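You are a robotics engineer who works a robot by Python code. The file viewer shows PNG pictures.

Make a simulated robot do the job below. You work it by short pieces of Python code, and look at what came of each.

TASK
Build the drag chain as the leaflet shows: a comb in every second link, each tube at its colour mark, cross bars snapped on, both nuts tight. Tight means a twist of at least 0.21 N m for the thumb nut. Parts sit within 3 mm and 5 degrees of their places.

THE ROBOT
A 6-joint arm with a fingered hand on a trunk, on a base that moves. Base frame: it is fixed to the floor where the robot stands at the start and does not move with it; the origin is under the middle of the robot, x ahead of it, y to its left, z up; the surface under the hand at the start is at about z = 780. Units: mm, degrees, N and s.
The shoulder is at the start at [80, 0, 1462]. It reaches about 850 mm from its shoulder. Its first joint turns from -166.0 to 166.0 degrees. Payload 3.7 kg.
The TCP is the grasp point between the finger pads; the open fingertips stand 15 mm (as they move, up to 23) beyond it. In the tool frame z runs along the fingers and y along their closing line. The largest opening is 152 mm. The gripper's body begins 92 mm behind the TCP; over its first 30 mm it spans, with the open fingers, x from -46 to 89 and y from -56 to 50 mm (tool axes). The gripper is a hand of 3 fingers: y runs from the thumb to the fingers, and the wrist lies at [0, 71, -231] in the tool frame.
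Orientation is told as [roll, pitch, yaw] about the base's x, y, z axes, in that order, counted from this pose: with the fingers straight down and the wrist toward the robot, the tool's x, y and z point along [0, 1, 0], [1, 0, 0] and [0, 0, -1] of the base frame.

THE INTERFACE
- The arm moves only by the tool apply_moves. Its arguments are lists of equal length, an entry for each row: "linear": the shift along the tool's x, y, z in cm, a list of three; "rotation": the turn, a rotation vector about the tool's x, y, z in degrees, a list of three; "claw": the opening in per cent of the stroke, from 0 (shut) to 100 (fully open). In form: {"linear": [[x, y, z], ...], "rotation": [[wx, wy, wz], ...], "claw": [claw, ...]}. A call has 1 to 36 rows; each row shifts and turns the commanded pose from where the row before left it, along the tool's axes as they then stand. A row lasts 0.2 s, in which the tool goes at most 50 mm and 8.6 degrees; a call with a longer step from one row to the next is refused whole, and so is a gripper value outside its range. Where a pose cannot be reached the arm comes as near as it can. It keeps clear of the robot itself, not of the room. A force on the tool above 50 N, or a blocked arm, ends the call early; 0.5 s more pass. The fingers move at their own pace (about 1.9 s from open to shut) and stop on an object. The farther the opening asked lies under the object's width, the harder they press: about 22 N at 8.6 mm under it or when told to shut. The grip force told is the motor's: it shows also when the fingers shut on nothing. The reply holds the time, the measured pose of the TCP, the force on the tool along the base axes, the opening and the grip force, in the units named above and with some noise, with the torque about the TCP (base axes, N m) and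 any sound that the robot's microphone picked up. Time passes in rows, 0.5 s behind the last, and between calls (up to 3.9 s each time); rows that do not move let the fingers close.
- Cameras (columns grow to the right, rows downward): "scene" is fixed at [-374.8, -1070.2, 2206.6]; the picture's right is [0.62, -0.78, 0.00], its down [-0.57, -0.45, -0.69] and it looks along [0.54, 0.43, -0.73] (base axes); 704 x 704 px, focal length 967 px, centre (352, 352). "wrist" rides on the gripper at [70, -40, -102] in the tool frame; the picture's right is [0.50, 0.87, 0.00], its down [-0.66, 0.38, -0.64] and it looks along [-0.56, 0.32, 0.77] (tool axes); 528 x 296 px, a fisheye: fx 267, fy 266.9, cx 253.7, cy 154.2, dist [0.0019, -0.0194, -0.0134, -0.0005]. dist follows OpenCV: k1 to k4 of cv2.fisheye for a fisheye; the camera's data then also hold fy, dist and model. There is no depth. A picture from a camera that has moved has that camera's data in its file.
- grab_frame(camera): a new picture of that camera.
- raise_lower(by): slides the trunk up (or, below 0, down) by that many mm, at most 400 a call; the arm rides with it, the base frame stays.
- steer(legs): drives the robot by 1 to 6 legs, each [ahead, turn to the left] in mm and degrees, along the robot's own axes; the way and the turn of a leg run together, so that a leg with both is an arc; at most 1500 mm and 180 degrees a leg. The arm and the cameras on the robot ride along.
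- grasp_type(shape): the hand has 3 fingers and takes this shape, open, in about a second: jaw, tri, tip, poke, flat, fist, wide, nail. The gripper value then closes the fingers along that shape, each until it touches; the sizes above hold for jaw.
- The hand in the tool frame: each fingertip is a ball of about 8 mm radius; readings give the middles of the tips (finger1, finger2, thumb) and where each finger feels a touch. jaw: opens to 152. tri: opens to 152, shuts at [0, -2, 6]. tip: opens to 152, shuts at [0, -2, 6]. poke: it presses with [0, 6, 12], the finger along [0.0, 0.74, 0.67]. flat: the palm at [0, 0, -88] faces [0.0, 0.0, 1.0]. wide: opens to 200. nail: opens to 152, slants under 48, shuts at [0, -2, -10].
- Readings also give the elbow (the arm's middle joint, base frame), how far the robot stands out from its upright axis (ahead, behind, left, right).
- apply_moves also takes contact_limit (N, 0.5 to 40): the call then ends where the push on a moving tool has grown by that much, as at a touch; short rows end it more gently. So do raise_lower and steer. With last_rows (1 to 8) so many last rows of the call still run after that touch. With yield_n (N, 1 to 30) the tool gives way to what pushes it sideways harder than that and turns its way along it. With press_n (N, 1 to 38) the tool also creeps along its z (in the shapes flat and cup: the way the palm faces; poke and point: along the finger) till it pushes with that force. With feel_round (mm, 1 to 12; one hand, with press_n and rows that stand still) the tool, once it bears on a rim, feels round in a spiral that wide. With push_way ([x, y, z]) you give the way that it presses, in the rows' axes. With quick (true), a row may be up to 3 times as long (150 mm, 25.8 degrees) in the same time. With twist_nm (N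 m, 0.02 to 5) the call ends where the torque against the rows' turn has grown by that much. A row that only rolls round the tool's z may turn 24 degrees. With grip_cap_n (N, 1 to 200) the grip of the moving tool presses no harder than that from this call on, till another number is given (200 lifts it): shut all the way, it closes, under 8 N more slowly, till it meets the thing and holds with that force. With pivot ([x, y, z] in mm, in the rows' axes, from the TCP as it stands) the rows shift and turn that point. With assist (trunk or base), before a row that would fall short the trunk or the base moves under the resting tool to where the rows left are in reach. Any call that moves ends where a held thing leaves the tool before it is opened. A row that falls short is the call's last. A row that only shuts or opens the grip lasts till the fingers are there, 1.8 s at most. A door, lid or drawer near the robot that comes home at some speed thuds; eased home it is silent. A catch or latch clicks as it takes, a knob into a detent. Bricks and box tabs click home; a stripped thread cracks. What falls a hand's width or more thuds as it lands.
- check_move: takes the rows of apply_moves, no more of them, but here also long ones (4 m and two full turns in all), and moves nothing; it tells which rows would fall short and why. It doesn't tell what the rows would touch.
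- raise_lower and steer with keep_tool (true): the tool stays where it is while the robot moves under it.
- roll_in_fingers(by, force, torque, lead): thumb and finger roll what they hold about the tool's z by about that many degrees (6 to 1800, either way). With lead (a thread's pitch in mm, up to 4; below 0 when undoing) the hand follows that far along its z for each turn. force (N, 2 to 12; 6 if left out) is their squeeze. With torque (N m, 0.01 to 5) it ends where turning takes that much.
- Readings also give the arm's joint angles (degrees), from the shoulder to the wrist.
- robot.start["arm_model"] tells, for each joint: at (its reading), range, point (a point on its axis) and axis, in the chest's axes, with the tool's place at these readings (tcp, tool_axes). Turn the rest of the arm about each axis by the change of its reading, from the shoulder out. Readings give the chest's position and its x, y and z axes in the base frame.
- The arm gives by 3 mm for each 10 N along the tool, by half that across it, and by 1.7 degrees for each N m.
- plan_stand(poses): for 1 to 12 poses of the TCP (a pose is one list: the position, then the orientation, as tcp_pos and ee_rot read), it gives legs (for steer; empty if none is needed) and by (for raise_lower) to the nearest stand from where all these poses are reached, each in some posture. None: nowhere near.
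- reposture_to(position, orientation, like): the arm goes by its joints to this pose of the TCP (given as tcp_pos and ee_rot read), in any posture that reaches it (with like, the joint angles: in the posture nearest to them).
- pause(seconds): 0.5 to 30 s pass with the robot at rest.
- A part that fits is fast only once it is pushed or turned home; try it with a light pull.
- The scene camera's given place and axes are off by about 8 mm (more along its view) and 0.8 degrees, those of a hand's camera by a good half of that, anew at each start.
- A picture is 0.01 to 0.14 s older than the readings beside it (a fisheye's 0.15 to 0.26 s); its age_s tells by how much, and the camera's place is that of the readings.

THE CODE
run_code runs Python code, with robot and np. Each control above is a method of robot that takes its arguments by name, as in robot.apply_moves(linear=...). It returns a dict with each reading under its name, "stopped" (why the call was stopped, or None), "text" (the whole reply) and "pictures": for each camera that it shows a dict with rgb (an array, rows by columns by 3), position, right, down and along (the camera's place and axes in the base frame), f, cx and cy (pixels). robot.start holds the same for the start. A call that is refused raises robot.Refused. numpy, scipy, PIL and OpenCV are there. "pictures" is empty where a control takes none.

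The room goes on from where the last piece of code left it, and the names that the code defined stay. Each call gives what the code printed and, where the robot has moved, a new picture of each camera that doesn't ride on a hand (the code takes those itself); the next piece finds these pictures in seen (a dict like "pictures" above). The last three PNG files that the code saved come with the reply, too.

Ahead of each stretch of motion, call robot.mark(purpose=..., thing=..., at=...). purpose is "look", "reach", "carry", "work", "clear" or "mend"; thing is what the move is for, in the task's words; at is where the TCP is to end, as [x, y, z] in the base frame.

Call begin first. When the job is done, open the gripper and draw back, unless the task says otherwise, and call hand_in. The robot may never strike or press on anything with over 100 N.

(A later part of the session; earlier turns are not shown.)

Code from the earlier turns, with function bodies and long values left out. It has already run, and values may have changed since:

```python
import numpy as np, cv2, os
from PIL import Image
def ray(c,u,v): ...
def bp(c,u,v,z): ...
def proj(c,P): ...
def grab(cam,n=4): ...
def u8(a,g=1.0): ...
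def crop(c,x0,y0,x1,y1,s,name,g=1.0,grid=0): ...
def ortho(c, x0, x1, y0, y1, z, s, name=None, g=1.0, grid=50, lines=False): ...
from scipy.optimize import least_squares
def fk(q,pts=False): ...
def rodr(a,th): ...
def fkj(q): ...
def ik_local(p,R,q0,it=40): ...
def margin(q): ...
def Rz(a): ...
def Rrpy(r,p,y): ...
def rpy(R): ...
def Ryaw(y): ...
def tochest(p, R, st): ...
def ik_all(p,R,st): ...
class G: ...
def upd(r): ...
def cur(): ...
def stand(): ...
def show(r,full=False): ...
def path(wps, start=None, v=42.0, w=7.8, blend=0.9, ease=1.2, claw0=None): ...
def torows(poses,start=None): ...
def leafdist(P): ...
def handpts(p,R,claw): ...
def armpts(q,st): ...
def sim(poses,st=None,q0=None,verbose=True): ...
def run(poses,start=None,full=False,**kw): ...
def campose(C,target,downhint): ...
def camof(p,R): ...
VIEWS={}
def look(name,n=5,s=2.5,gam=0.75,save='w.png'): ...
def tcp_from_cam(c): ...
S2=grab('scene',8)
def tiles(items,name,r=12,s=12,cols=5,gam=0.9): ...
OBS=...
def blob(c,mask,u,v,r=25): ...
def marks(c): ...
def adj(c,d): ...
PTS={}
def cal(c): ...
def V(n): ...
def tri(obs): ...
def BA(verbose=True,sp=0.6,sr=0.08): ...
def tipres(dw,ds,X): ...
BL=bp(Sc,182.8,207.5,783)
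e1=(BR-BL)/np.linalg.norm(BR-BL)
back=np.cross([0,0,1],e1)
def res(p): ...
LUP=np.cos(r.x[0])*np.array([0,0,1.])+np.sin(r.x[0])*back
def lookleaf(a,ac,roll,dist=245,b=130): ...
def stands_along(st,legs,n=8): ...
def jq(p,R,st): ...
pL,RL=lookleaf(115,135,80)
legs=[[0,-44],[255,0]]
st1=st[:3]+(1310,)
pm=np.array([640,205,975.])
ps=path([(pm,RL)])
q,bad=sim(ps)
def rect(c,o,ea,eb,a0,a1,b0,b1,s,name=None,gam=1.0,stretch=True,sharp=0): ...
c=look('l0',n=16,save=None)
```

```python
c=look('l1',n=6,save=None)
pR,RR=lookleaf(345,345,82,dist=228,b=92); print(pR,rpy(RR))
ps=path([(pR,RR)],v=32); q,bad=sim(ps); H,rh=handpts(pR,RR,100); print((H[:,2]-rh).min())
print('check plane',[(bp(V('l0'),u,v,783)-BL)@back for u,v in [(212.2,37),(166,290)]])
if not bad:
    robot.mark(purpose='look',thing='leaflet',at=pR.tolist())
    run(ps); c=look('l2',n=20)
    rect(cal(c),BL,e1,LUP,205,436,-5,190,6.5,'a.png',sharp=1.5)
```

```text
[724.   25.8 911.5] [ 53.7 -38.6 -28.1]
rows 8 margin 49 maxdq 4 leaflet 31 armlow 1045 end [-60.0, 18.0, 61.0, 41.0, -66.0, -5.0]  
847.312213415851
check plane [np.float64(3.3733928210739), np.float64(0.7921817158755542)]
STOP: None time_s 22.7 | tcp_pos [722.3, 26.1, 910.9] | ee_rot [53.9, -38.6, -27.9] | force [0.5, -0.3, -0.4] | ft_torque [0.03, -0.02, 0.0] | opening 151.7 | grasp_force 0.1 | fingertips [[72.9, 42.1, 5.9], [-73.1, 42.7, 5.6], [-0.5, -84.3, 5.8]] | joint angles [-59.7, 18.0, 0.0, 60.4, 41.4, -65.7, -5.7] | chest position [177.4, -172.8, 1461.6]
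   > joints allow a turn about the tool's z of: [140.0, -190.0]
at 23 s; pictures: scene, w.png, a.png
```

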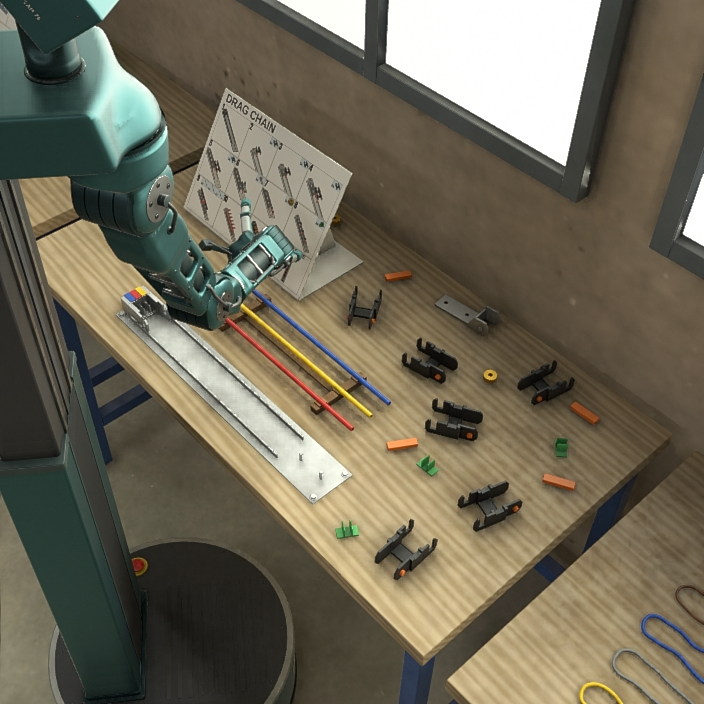

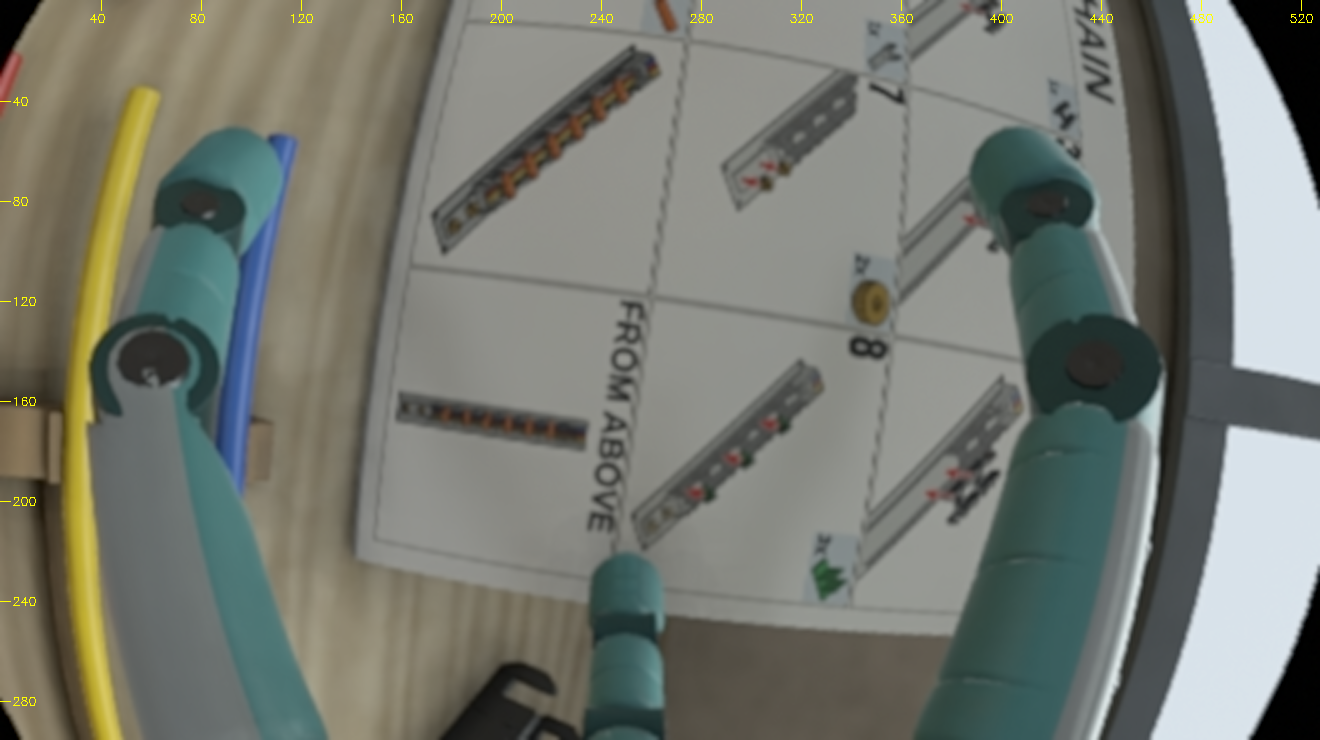

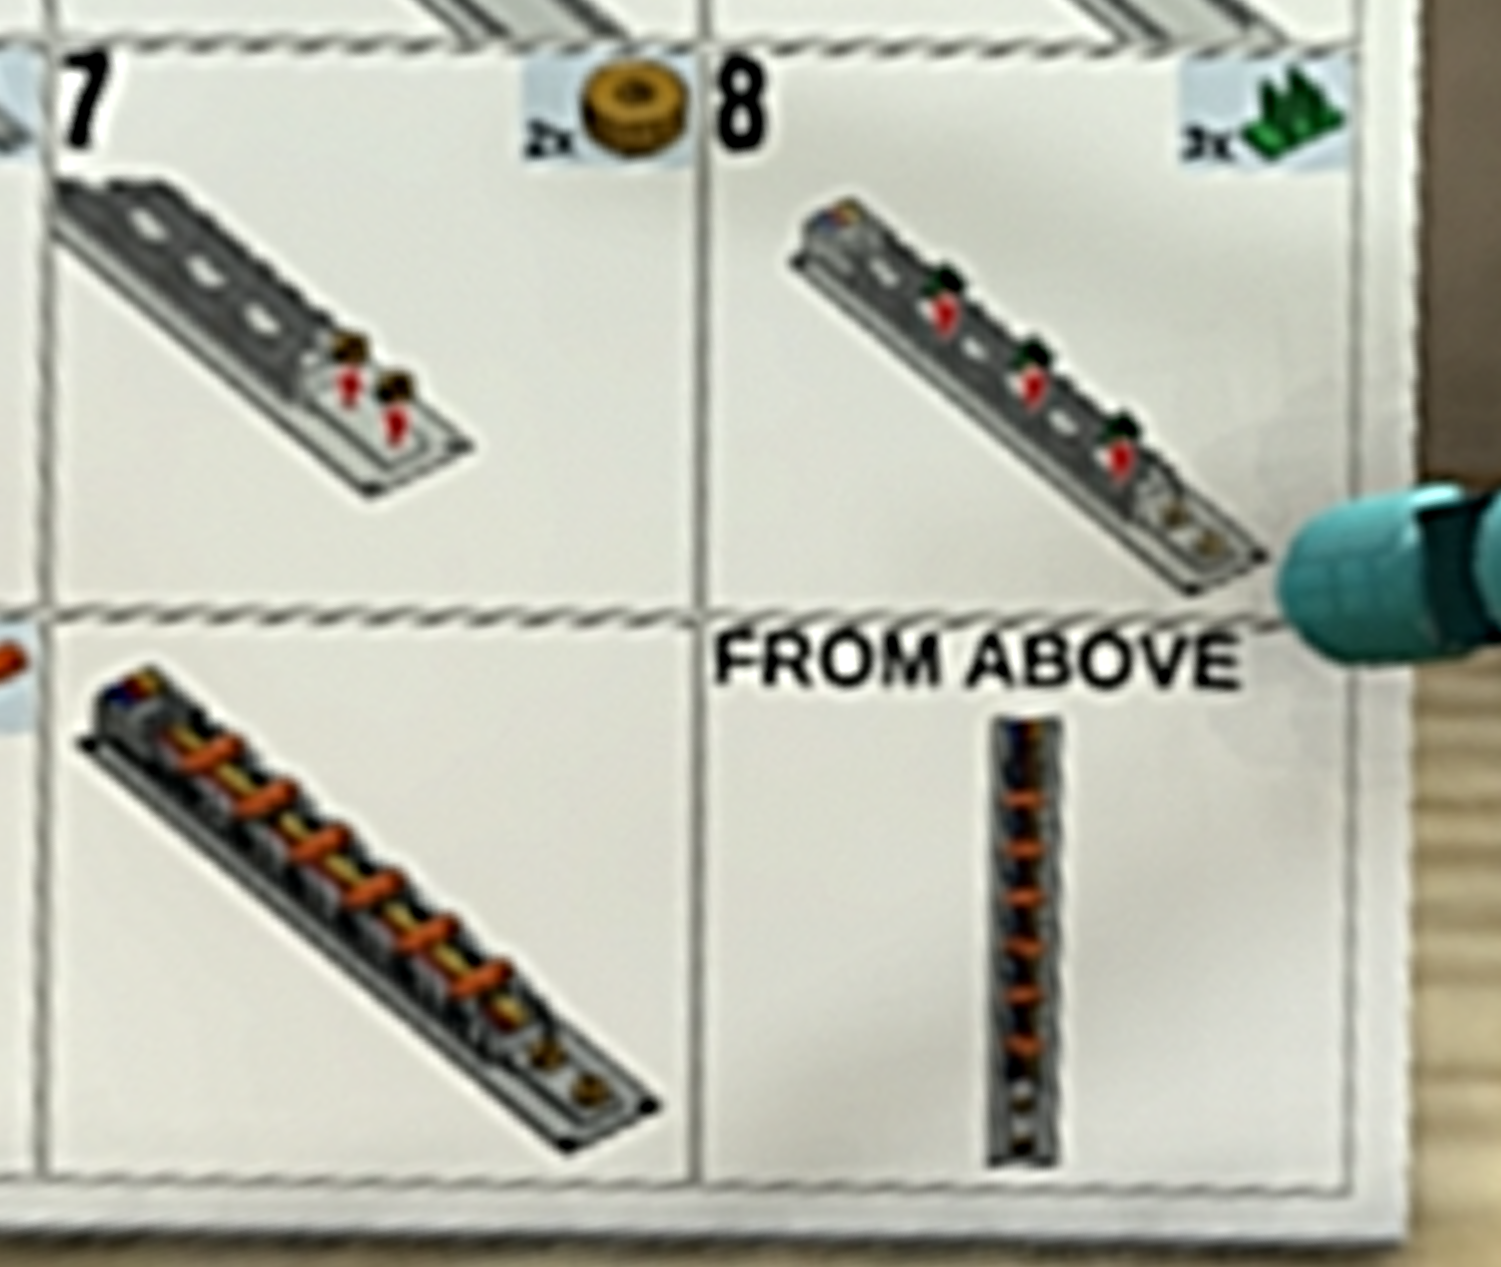

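```python
def LP(a,b): return BL+a*e1+b*LUP
def patch(c,P,ea,eb,r,s):
    t=(np.arange(int(2*r*s)+1)/s-r); A,B=np.meshgrid(t,t); uv=proj(c,P+A[...,None]*ea+B[...,None]*eb).astype(np.float32)
    return cv2.remap(c['rgb'].astype(np.float32).mean(2),uv[...,0],uv[...,1],cv2.INTER_CUBIC)
def match(n0,n1,P,ea,eb,r=12,rs=8,s=4):
    a=patch(V(n0),P,ea,eb,r,s); b=patch(V(n1),P,ea,eb,r+rs,s)
    m=cv2.matchTemplate(b,a,cv2.TM_CCOEFF_NORMED); _,mx,_,(i,j)=cv2.minMaxLoc(m)
    return proj(V(n0),P),proj(V(n1),P+(i/s-rs)*ea+(j/s-rs)*eb),mx
OBS['l1']={};OBS['l2']={}
for k,(a,b) in {'n7':(217,170),'n3':(218,255),'nutic':(303,172),'fin1':(224,80),'fin2':(297,13),'fa':(362,66),'fb':(362,12),'n6':(120,172),'n10':(122,85),'n9':(18,85),'n5':(18,172),'p10':(188,15),'cm':(403,168),'n8':(319,172)}.items():
    ref='l2' if a>210 else 'l0'
    if k in('n3',): ref='l0'
    out=[]
    for n in ['l0','l1','l2','S']:
        if n==ref: continue
        u0,u1,mx=match(ref,n,LP(a,b),e1,LUP)
        ok=mx>0.85 and (n=='S' or (8<u1[1]<286))
        out.append((n,round(mx,2),ok))
        if ok: OBS[ref][k]=tuple(u0); OBS[n][k]=tuple(u1)
    print(k,out)
OBS['l2'].update({'yelL':(58.3,36.2),'bluL':(112.8,54.8)})
BA()
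Sc=V('S'); ortho(Sc,280,1020,-800,-100,795,2,'o.png',g=0.7,lines=True)
```

```text
n7 [('l0', 0.98, np.True_), ('l1', 0.98, np.True_), ('S', 0.97, True)]
n3 [('l1', 1.0, np.True_), ('l2', 0.53, False), ('S', 0.97, True)]
nutic [('l0', 0.97, np.True_), ('l1', 0.98, np.True_), ('S', 0.96, True)]
fin1 [('l0', 0.99, np.True_), ('l1', 0.99, np.True_), ('S', 0.98, True)]
fin2 [('l0', 0.98, np.True_), ('l1', 0.98, np.True_), ('S', 0.96, True)]
fa [('l0', 0.96, np.False_), ('l1', 0.58, False), ('S', 0.99, True)]
fb [('l0', 0.97, np.True_), ('l1', 0.97, np.True_), ('S', 0.97, True)]
n6 [('l1', 0.92, np.True_), ('l2', 0.0, False), ('S', 0.94, True)]
n10 [('l1', 0.96, np.True_), ('l2', 0.0, False), ('S', 0.93, True)]
n9 [('l1', 1.0, np.True_), ('l2', 0.0, False), ('S', 0.96, True)]
n5 [('l1', 1.0, np.True_), ('l2', 0.0, False), ('S', 0.96, True)]
p10 [('l1', 0.97, np.True_), ('l2', 0.49, False), ('S', 0.94, True)]
cm [('l0', 0.0, False), ('l1', 0.0, False), ('S', 0.98, True)]
n8 [('l0', 0.95, np.True_), ('l1', 0.95, np.True_), ('S', 0.96, True)]
S rms 0.24 {}
t1 rms 0.22 {}
t2 rms 0.21 {}
start rms 0.27 {}
l0 rms 0.11 {}
l1 rms 0.06 {}
l2 rms 0.09 {}
dw [2.8, -2.75, 0.96, -0.61, -0.09, 0.06] sd [0.6, 0.67, 0.64, 0.15, 0.14, 0.1]
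ds [9.58, -8.37, -4.38, -0.06, 0.5, -0.57]
BL [817.9 355.4 781.8]; LN [474.3 213.1 777.9]; RF [ 465.3 -437.1  781.4]; RN [ 371.5 -421.5  781.2]; TC [ 261.5 -742.4  777.4]; bluL [708.4  83.2 798.5]; bluR [ 629.6 -395.8  800. ]; cm [834.8 -54.2 928. ]; fa [791.   -6.3 840. ]; fb [763.9  -2.2 793.9]; fin1 [819.  128.7 851.8]; fin2 [774.7  61.8 794.1]; mb [503.7 190.9 820.2]; mr [521.7 193.2 813.7]; my [534.7 190.1 815.3]; n10 [838.3 230.5 856.6]; n3 [ 907.4  123.  1003.5]; n5 [896.9 326.8 931.9]; n6 [881.3 225.8 931.9]; n7 [864.8 128.8 929.3]; n8 [849.7  28.1 931.4]; n9 [853.7 333.4 856.7]; nutic [852.2  43.8 931.4]; p10 [793.3 170.4 796.2]; pinf [ 359.1 -582.6  794.8]; railF [ 467.7 -315.7  786.1]; railN [ 406.2 -305.9  785.2]; redL [612.7  99.4 800. ]; redR [ 534.9 -379.9  800.1]; s1 [ 431.7 -342.7  800.7]; s2 [ 423.  -397.7  800.5]; yelL [661.7  91.3 798.4]; yelR [ 581.5 -387.6  801.1];
at 23 s; pictures: o.png
```

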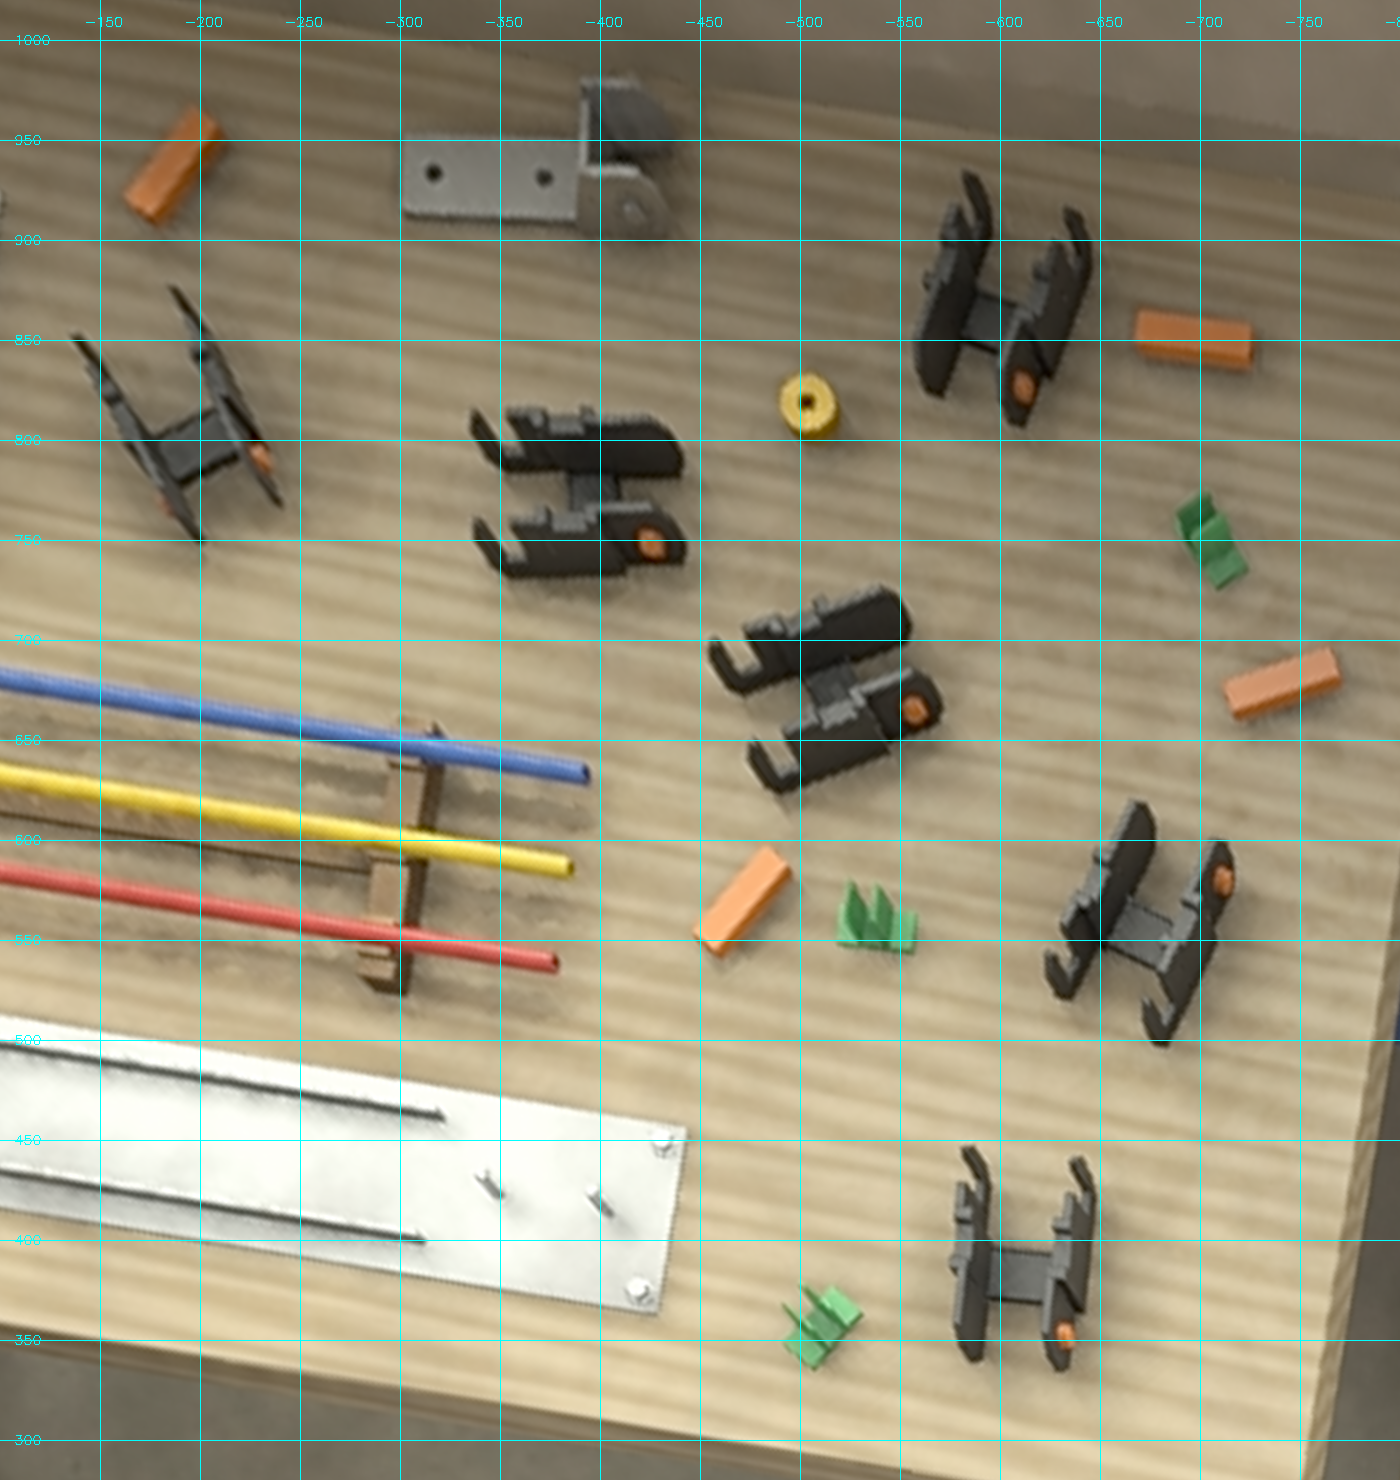

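```python
Sc=V('S')
BL=bp(Sc,182.8,207.5,780); BR=bp(Sc,298.2,299.5,780); e1=(BR-BL)/np.linalg.norm(BR-BL); back=np.cross([0,0,1],e1)
r=least_squares(res,[0.3,300]); LUP=np.cos(r.x[0])*np.array([0,0,1.])+np.sin(r.x[0])*back; LH=r.x[1]; LN=np.cross(e1,LUP); print(BL,BR,np.degrees(r.x[0]),LH)
ps=path([((650,-130,935),Rrpy(18,-10,-85),80),((750,-388,945),Ryaw(-179.5),60)],blend=2.0); q,bad=sim(ps)
st=stand()
for z in [1380,1350]:
    s=st[:3]+(z,); print(z,jq((746,-388,798),Ryaw(180),s),jq((510,95,800),Ryaw(-9.5),s),jq((510,95,850),Ryaw(-9.5),s),jq((498,23,850),Ryaw(-9.5),s),jq((486,-48,850),Ryaw(-9.5),s))
print(robot.check_move(**torows(ps))['text'])
if not bad:
    robot.mark(purpose='reach',thing='first link',at=[746,-388,800])
    run(ps); look('b0')
```

```text
[818. 358. 780.] [752.2 -59.1 780. ] 30.38773266096719 300.3214390582584
rows 25 margin 16 maxdq 10 leaflet 40 armlow 1046 end [-24.0, 32.0, 63.0, 15.0, -57.0, 156.0]  
1380 ([-24, 34, 44, 19, -42, 150], 22) ([-86, 33, 47, 31, -105, 53], 10) ([-86, 30, 63, 34, -116, 61], 0) ([-80, 19, 81, 34, -125, 59], -10) ([-72, 11, 93, 32, -133, 53], -17)
1350 ([-24, 32, 55, 17, -50, 154], 18) ([-86, 31, 57, 33, -112, 58], 3) ([-86, 30, 70, 36, -121, 65], -6) ([-80, 20, 86, 37, -130, 64], -15) ([-72, 12, 98, 36, -138, 58], -23)
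every row is in reach
fingertips at the last pose, as now bent (base frame): [[707.0, -461.0, 940.0], [706.0, -315.0, 940.0], [833.0, -388.0, 940.0]]
STOP: None time_s 28.1 | tcp_pos [747.7, -387.9, 945.9] | ee_rot [-0.2, 0.0, -179.8] | force [0.7, -0.3, 0.0] | ft_torque [0.03, 0.0, -0.03] | opening 90.8 | grasp_force 0.0 | fingertips [[46.4, 27.7, 5.9], [-46.7, 27.6, 6.3], [0.1, -54.5, 6.0]] | joint angles [-24.3, 31.3, 0.0, 63.6, 15.3, -57.7, 156.1] | chest position [177.4, -173.0, 1461.6]
   > joints allow a turn about the tool's z of: [10.0, -60.0]
at 28 s; pictures: scene, w.png
```

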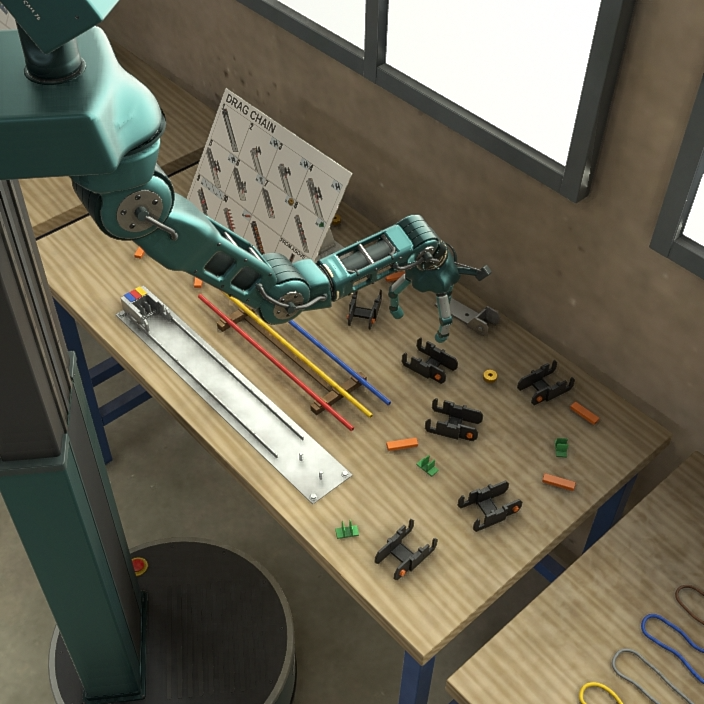

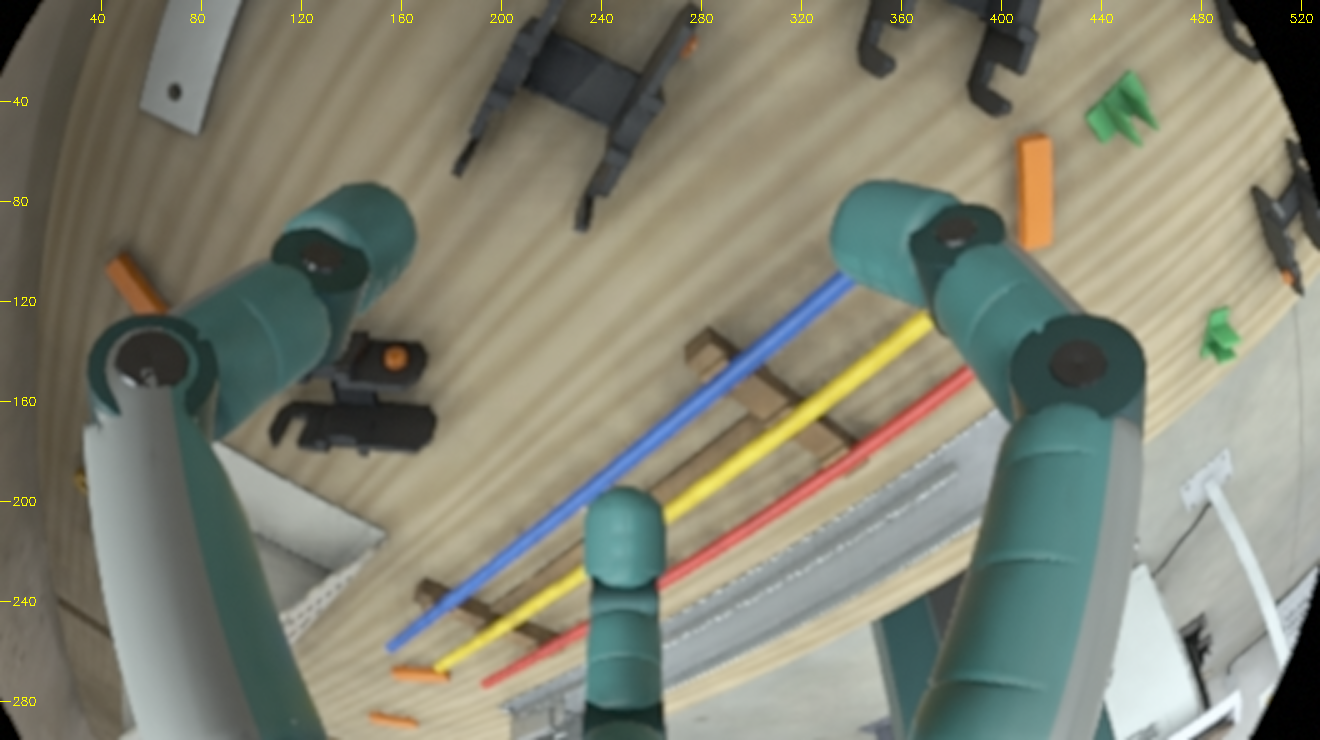

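```python
robot.mark(purpose='reach',thing='first link',at=[746,-388,880])
show(robot.raise_lower(by=-68)); c=look('b1',n=12)
crop(c,150,0,350,150,7,'a.png',g=0.5,grid=20)
crop(VIEWS['b0'],95,115,190,195,12,'b.png',g=0.5,grid=20)
```

```text
STOP: None time_s 29.5 | tcp_pos [747.7, -386.0, 878.7] | ee_rot [0.0, 0.0, -179.5] | force [0.5, -0.7, -0.2] | ft_torque [-0.01, 0.02, -0.01] | opening 90.8 | grasp_force 0.1 | fingertips [[46.4, 27.7, 5.9], [-46.7, 27.6, 6.3], [0.1, -54.5, 6.0]] | joint angles [-24.4, 31.1, 0.0, 64.2, 15.2, -57.9, 156.2] | chest position [177.9, -172.7, 1394.2]
at 30 s; pictures: scene, w.png, a.png, b.png
```

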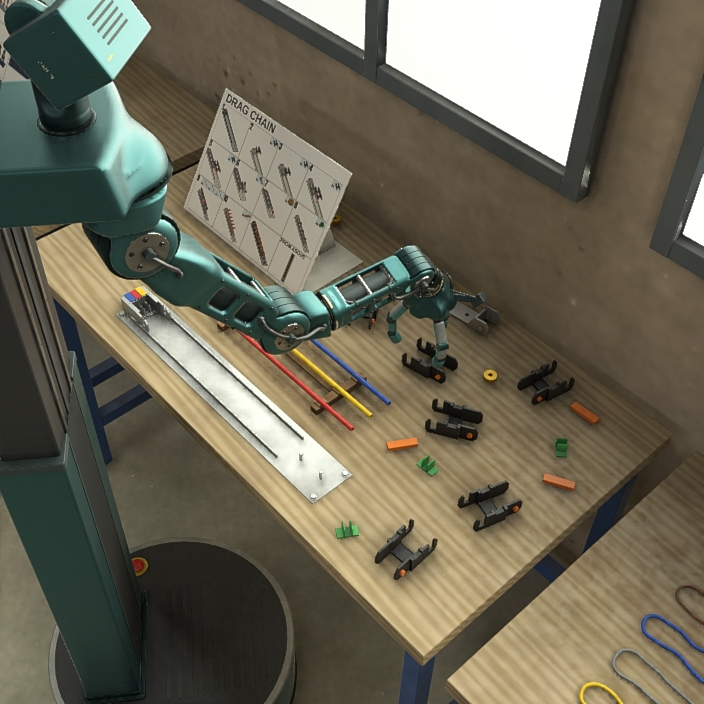

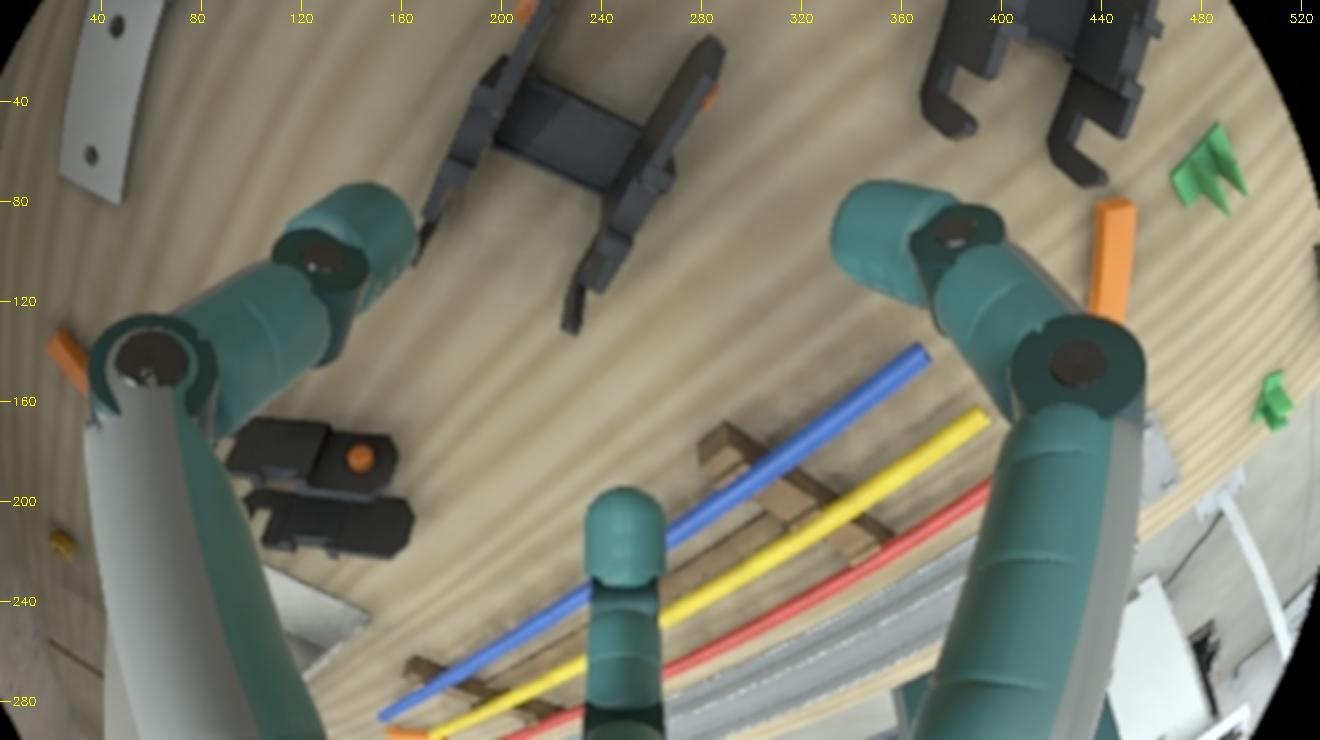

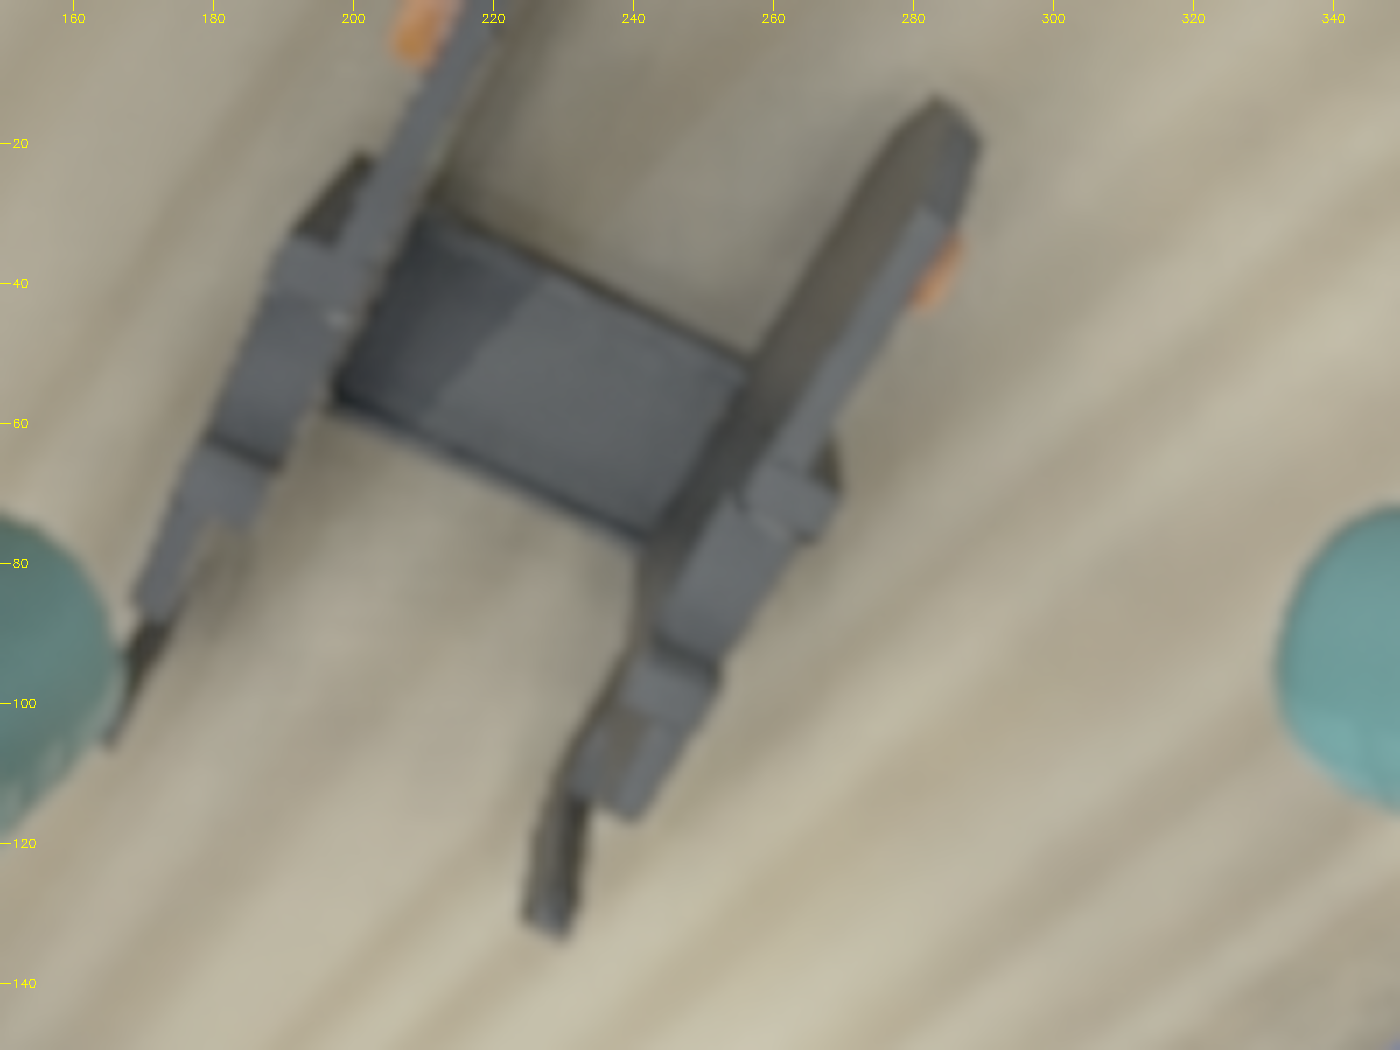

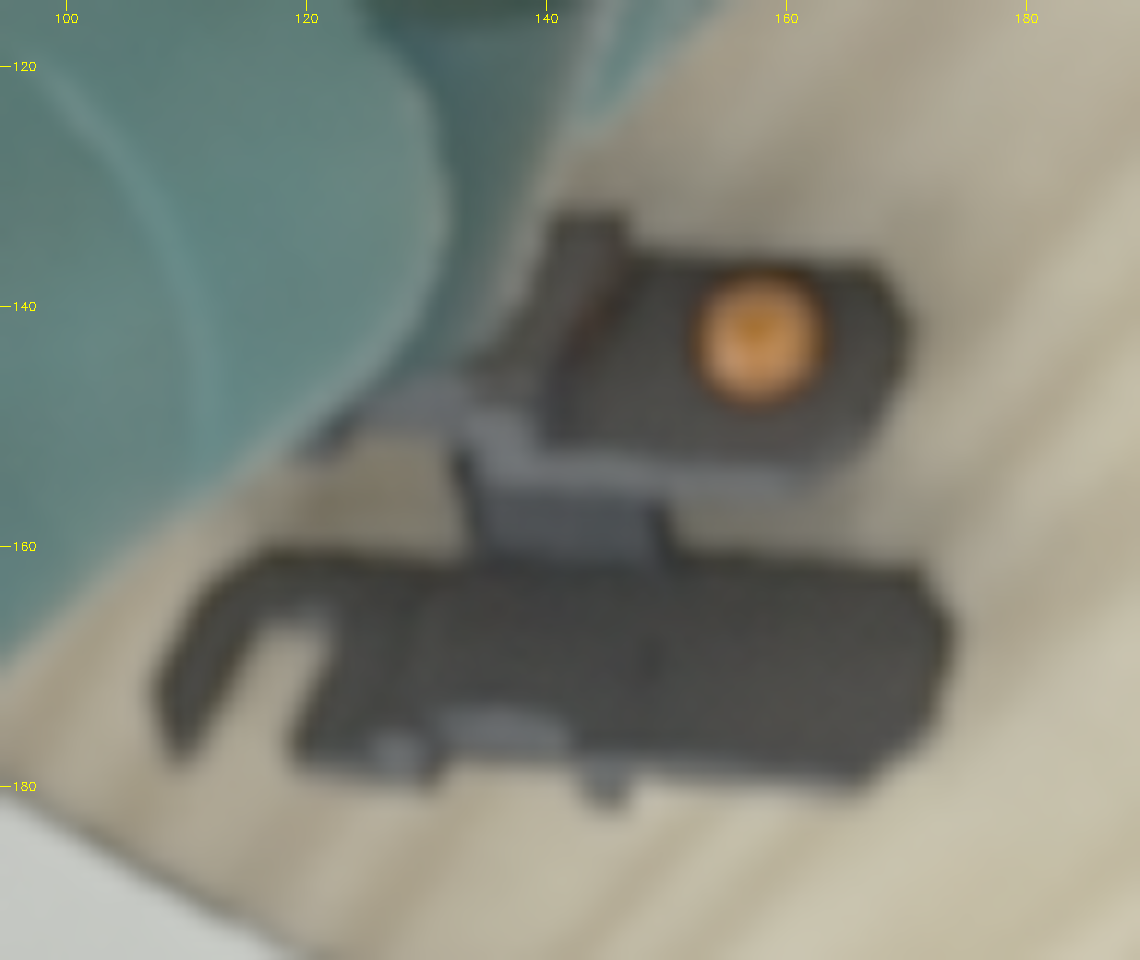

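```python
def orange(c):
    I=c['rgb']; return (I[...,0]-I[...,1]>32)&(I[...,0]-I[...,2]>60)&(I[...,1]-I[...,2]>15)
for n in ['b0','b1']: OBS[n]={}
OBS['b1'].update({'bluR':(369.5,139.5),'yelR':(393.5,165.3),'bluL':(151.5,287.3),'h2':(36,62),'h1':(46.3,10.5),'pina':(143.7,183),'BRb':(147.5,248)})
OBS['b0'].update({'bluL':(155,259.3),'yelL':(174,267),'redL':(193,274),'h2':(69.3,36.3),'pina':(157.8,142.6),'BRb':(154,213.5)})
OBS['S'].update({'h2':(446,302.5),'h1':(466.8,314.5),'pina':(373.2,320.5),'BRb':(362.7,261.5)})
tiles([(VIEWS[n],*OBS[n][k],n+' '+k) for n,ks in [('b1',OBS['b1']),('b0',OBS['b0']),('S',['h1','h2','pina','BRb'])] for k in ks],'a.png',r=9,s=14,cols=6)
c=V('b1')
ortho(c,730,815,-450,-325,812,10,'b.png',g=0.5,grid=10)
```

```text
at 30 s; pictures: a.png, b.png
```

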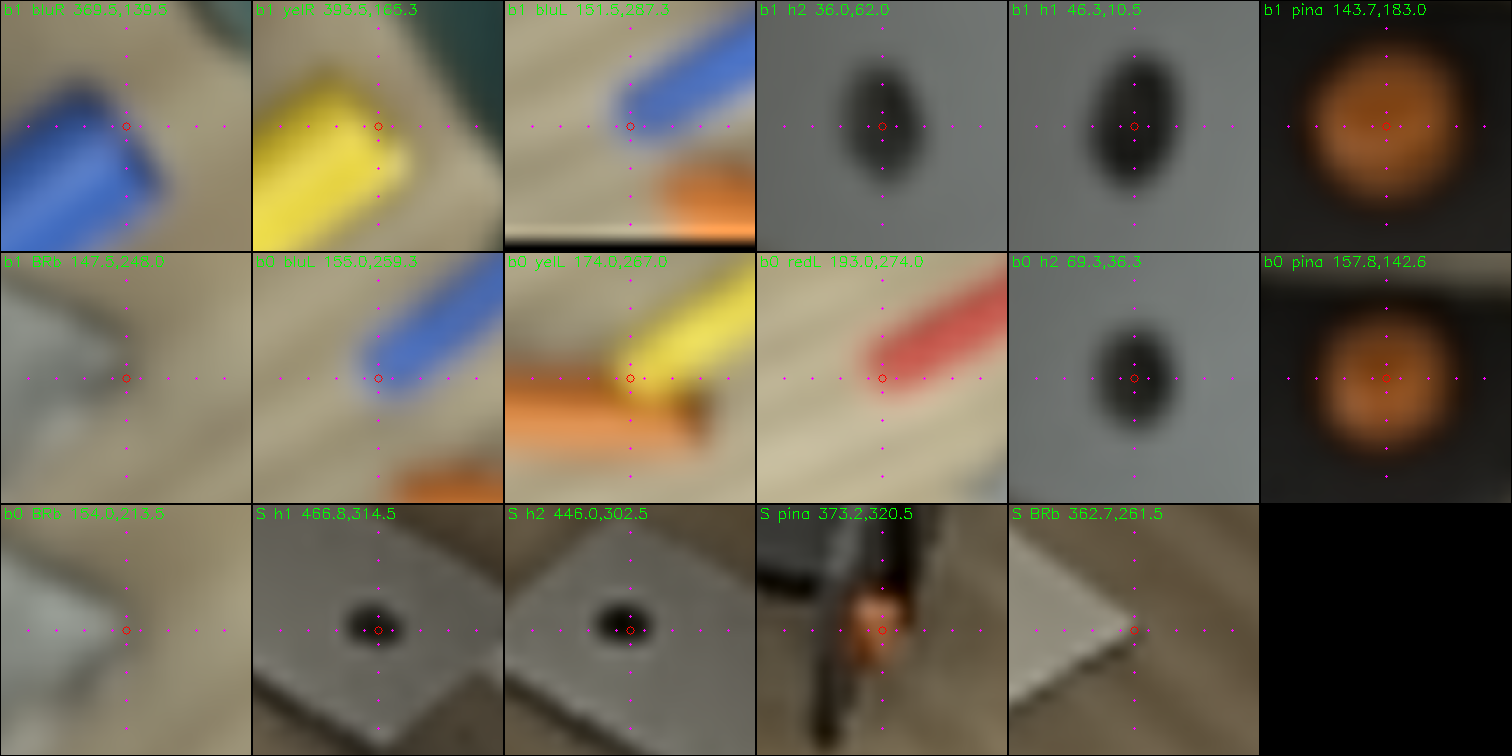

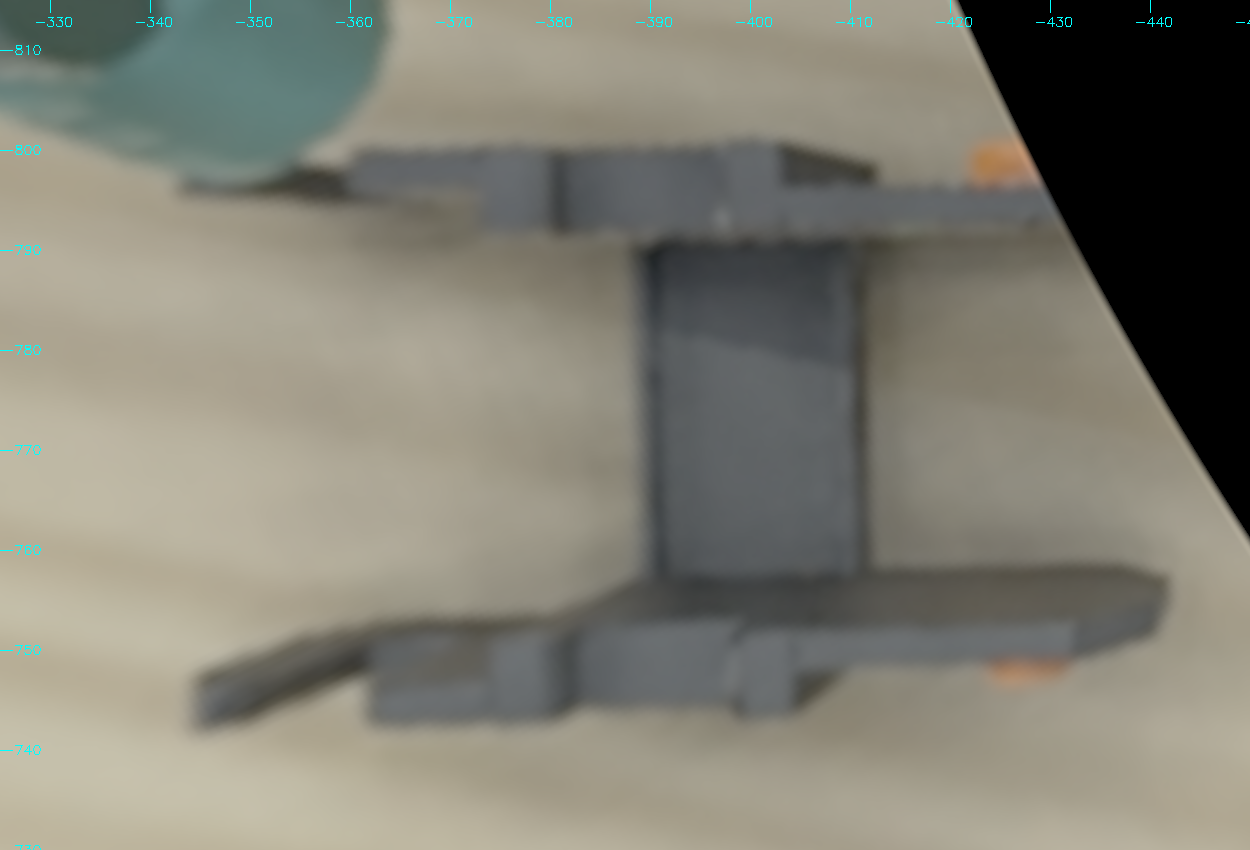

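```python
OBS['b1'].update({'bluR':(369.5,139.8),'yelR':(393.2,164.9),'bluL':(151.3,287.1),'h2':(36.1,61.7),'h1':(46.3,10.2),'pina':(143.7,182.9),'BRb':(148.3,247.3)})
OBS['b0'].update({'bluL':(154.7,259.1),'yelL':(173.8,267),'redL':(192.9,273.8),'h2':(69.5,36.4),'pina':(157.8,142.9),'BRb':(155.2,213.5)})
OBS['S'].update({'h2':(445.5,302.0),'h1':(466.5,314.2),'pina':(373.0,320.3),'BRb':(363,261.3)})
BA(); print()
def lframe(o,b): 
    X=np.array([np.cos(np.radians(b)),np.sin(np.radians(b)),0]); return np.array(o,float),X,np.cross([0,0,1],X)
pa=PTS['pina']; o,X,Y=lframe([pa[0],pa[1],778],32)
Zv=np.array([0,0,1.])
a=rect(V('b1'),o+Y*0.,X,Zv,-25,100,-8,45,10,gam=0.55,stretch=False)
b=rect(V('b0'),o+Y*49,X,Zv,-25,100,-8,45,10,gam=0.55,stretch=False)
im=np.ascontiguousarray(np.vstack([a,b]))
for k in range(2):
    for x in range(-20,100,10):
        cv2.putText(im,str(x),((x+25)*10-8,k*530+525),0,0.5,(255,0,0),1)
        for z in range(0,45,10): cv2.circle(im,((x+25)*10,k*530+(45-z)*10),2,(255,0,0),-1)
Image.fromarray(im).save('a.png')
crop(VIEWS['b1'],355,0,475,85,10,'b.png',g=0.5,grid=20)
```

```text
S rms 3.89 {'h2': [1.0, 0.3], 'BRb': [-0.7, 33.0]}
t1 rms 0.30 {'redL': [-1.0, 0.0]}
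t2 rms 0.20 {}
start rms 0.28 {}
l0 rms 0.10 {}
l1 rms 0.07 {}
l2 rms 0.13 {}
b0 rms 0.66 {'BRb': [0.6, -1.8]}
b1 rms 5.66 {'BRb': [-4.5, 20.7]}
dw [2.18, -2.53, 1.13, -0.5, 0.16, 0.04] sd [0.54, 0.61, 0.53, 0.11, 0.12, 0.1]
ds [10.13, -6.99, -5.25, -0.01, 0.48, -0.5]
BL [818.6 356.4 781.8]; BRb [ 764.4 -222.2  884.2]; LN [474.2 212.6 779.5]; RF [ 465.5 -436.6  780.7]; RN [ 371.6 -421.   780.6]; TC [ 261.6 -742.   776.1]; bluL [709.1  83.7 798.6]; bluR [ 629.4 -395.   799.7]; cm [835.6 -53.7 928.1]; fa [791.8  -5.7 840. ]; fb [764.8  -1.6 793.9]; fin1 [819.6 129.4 852.1]; fin2 [775.5  62.4 794.2]; h1 [ 944.7 -364.6  779.9]; h2 [ 936.6 -317.6  792.3]; mb [503.2 189.9 822.4]; mr [521.  192.4 815.7]; my [534.2 189.5 817.1]; n10 [839.2 231.2 856.7]; n3 [ 908.3  123.5 1004. ]; n5 [898.3 328.  932.1]; n6 [882.4 226.5 932.1]; n7 [865.3 129.5 929.8]; n8 [850.4  28.6 931.6]; n9 [855.  334.6 856.5]; nutic [852.9  44.4 931.6]; p10 [794.  171.  796.4]; pina [ 789.  -234.   798.1]; pinf [ 359.4 -582.5  793.7]; railF [ 467.8 -315.1  785.7]; railN [ 406.3 -305.3  784.8]; redL [614.  100.1 799.5]; redR [ 535.2 -379.5  799.4]; s1 [ 431.9 -342.1  800.3]; s2 [ 423.1 -397.2  799.9]; yelL [662.2  91.7 798.6]; yelR [ 581.9 -387.   800.2];
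at 30 s; pictures: a.png, b.png
```

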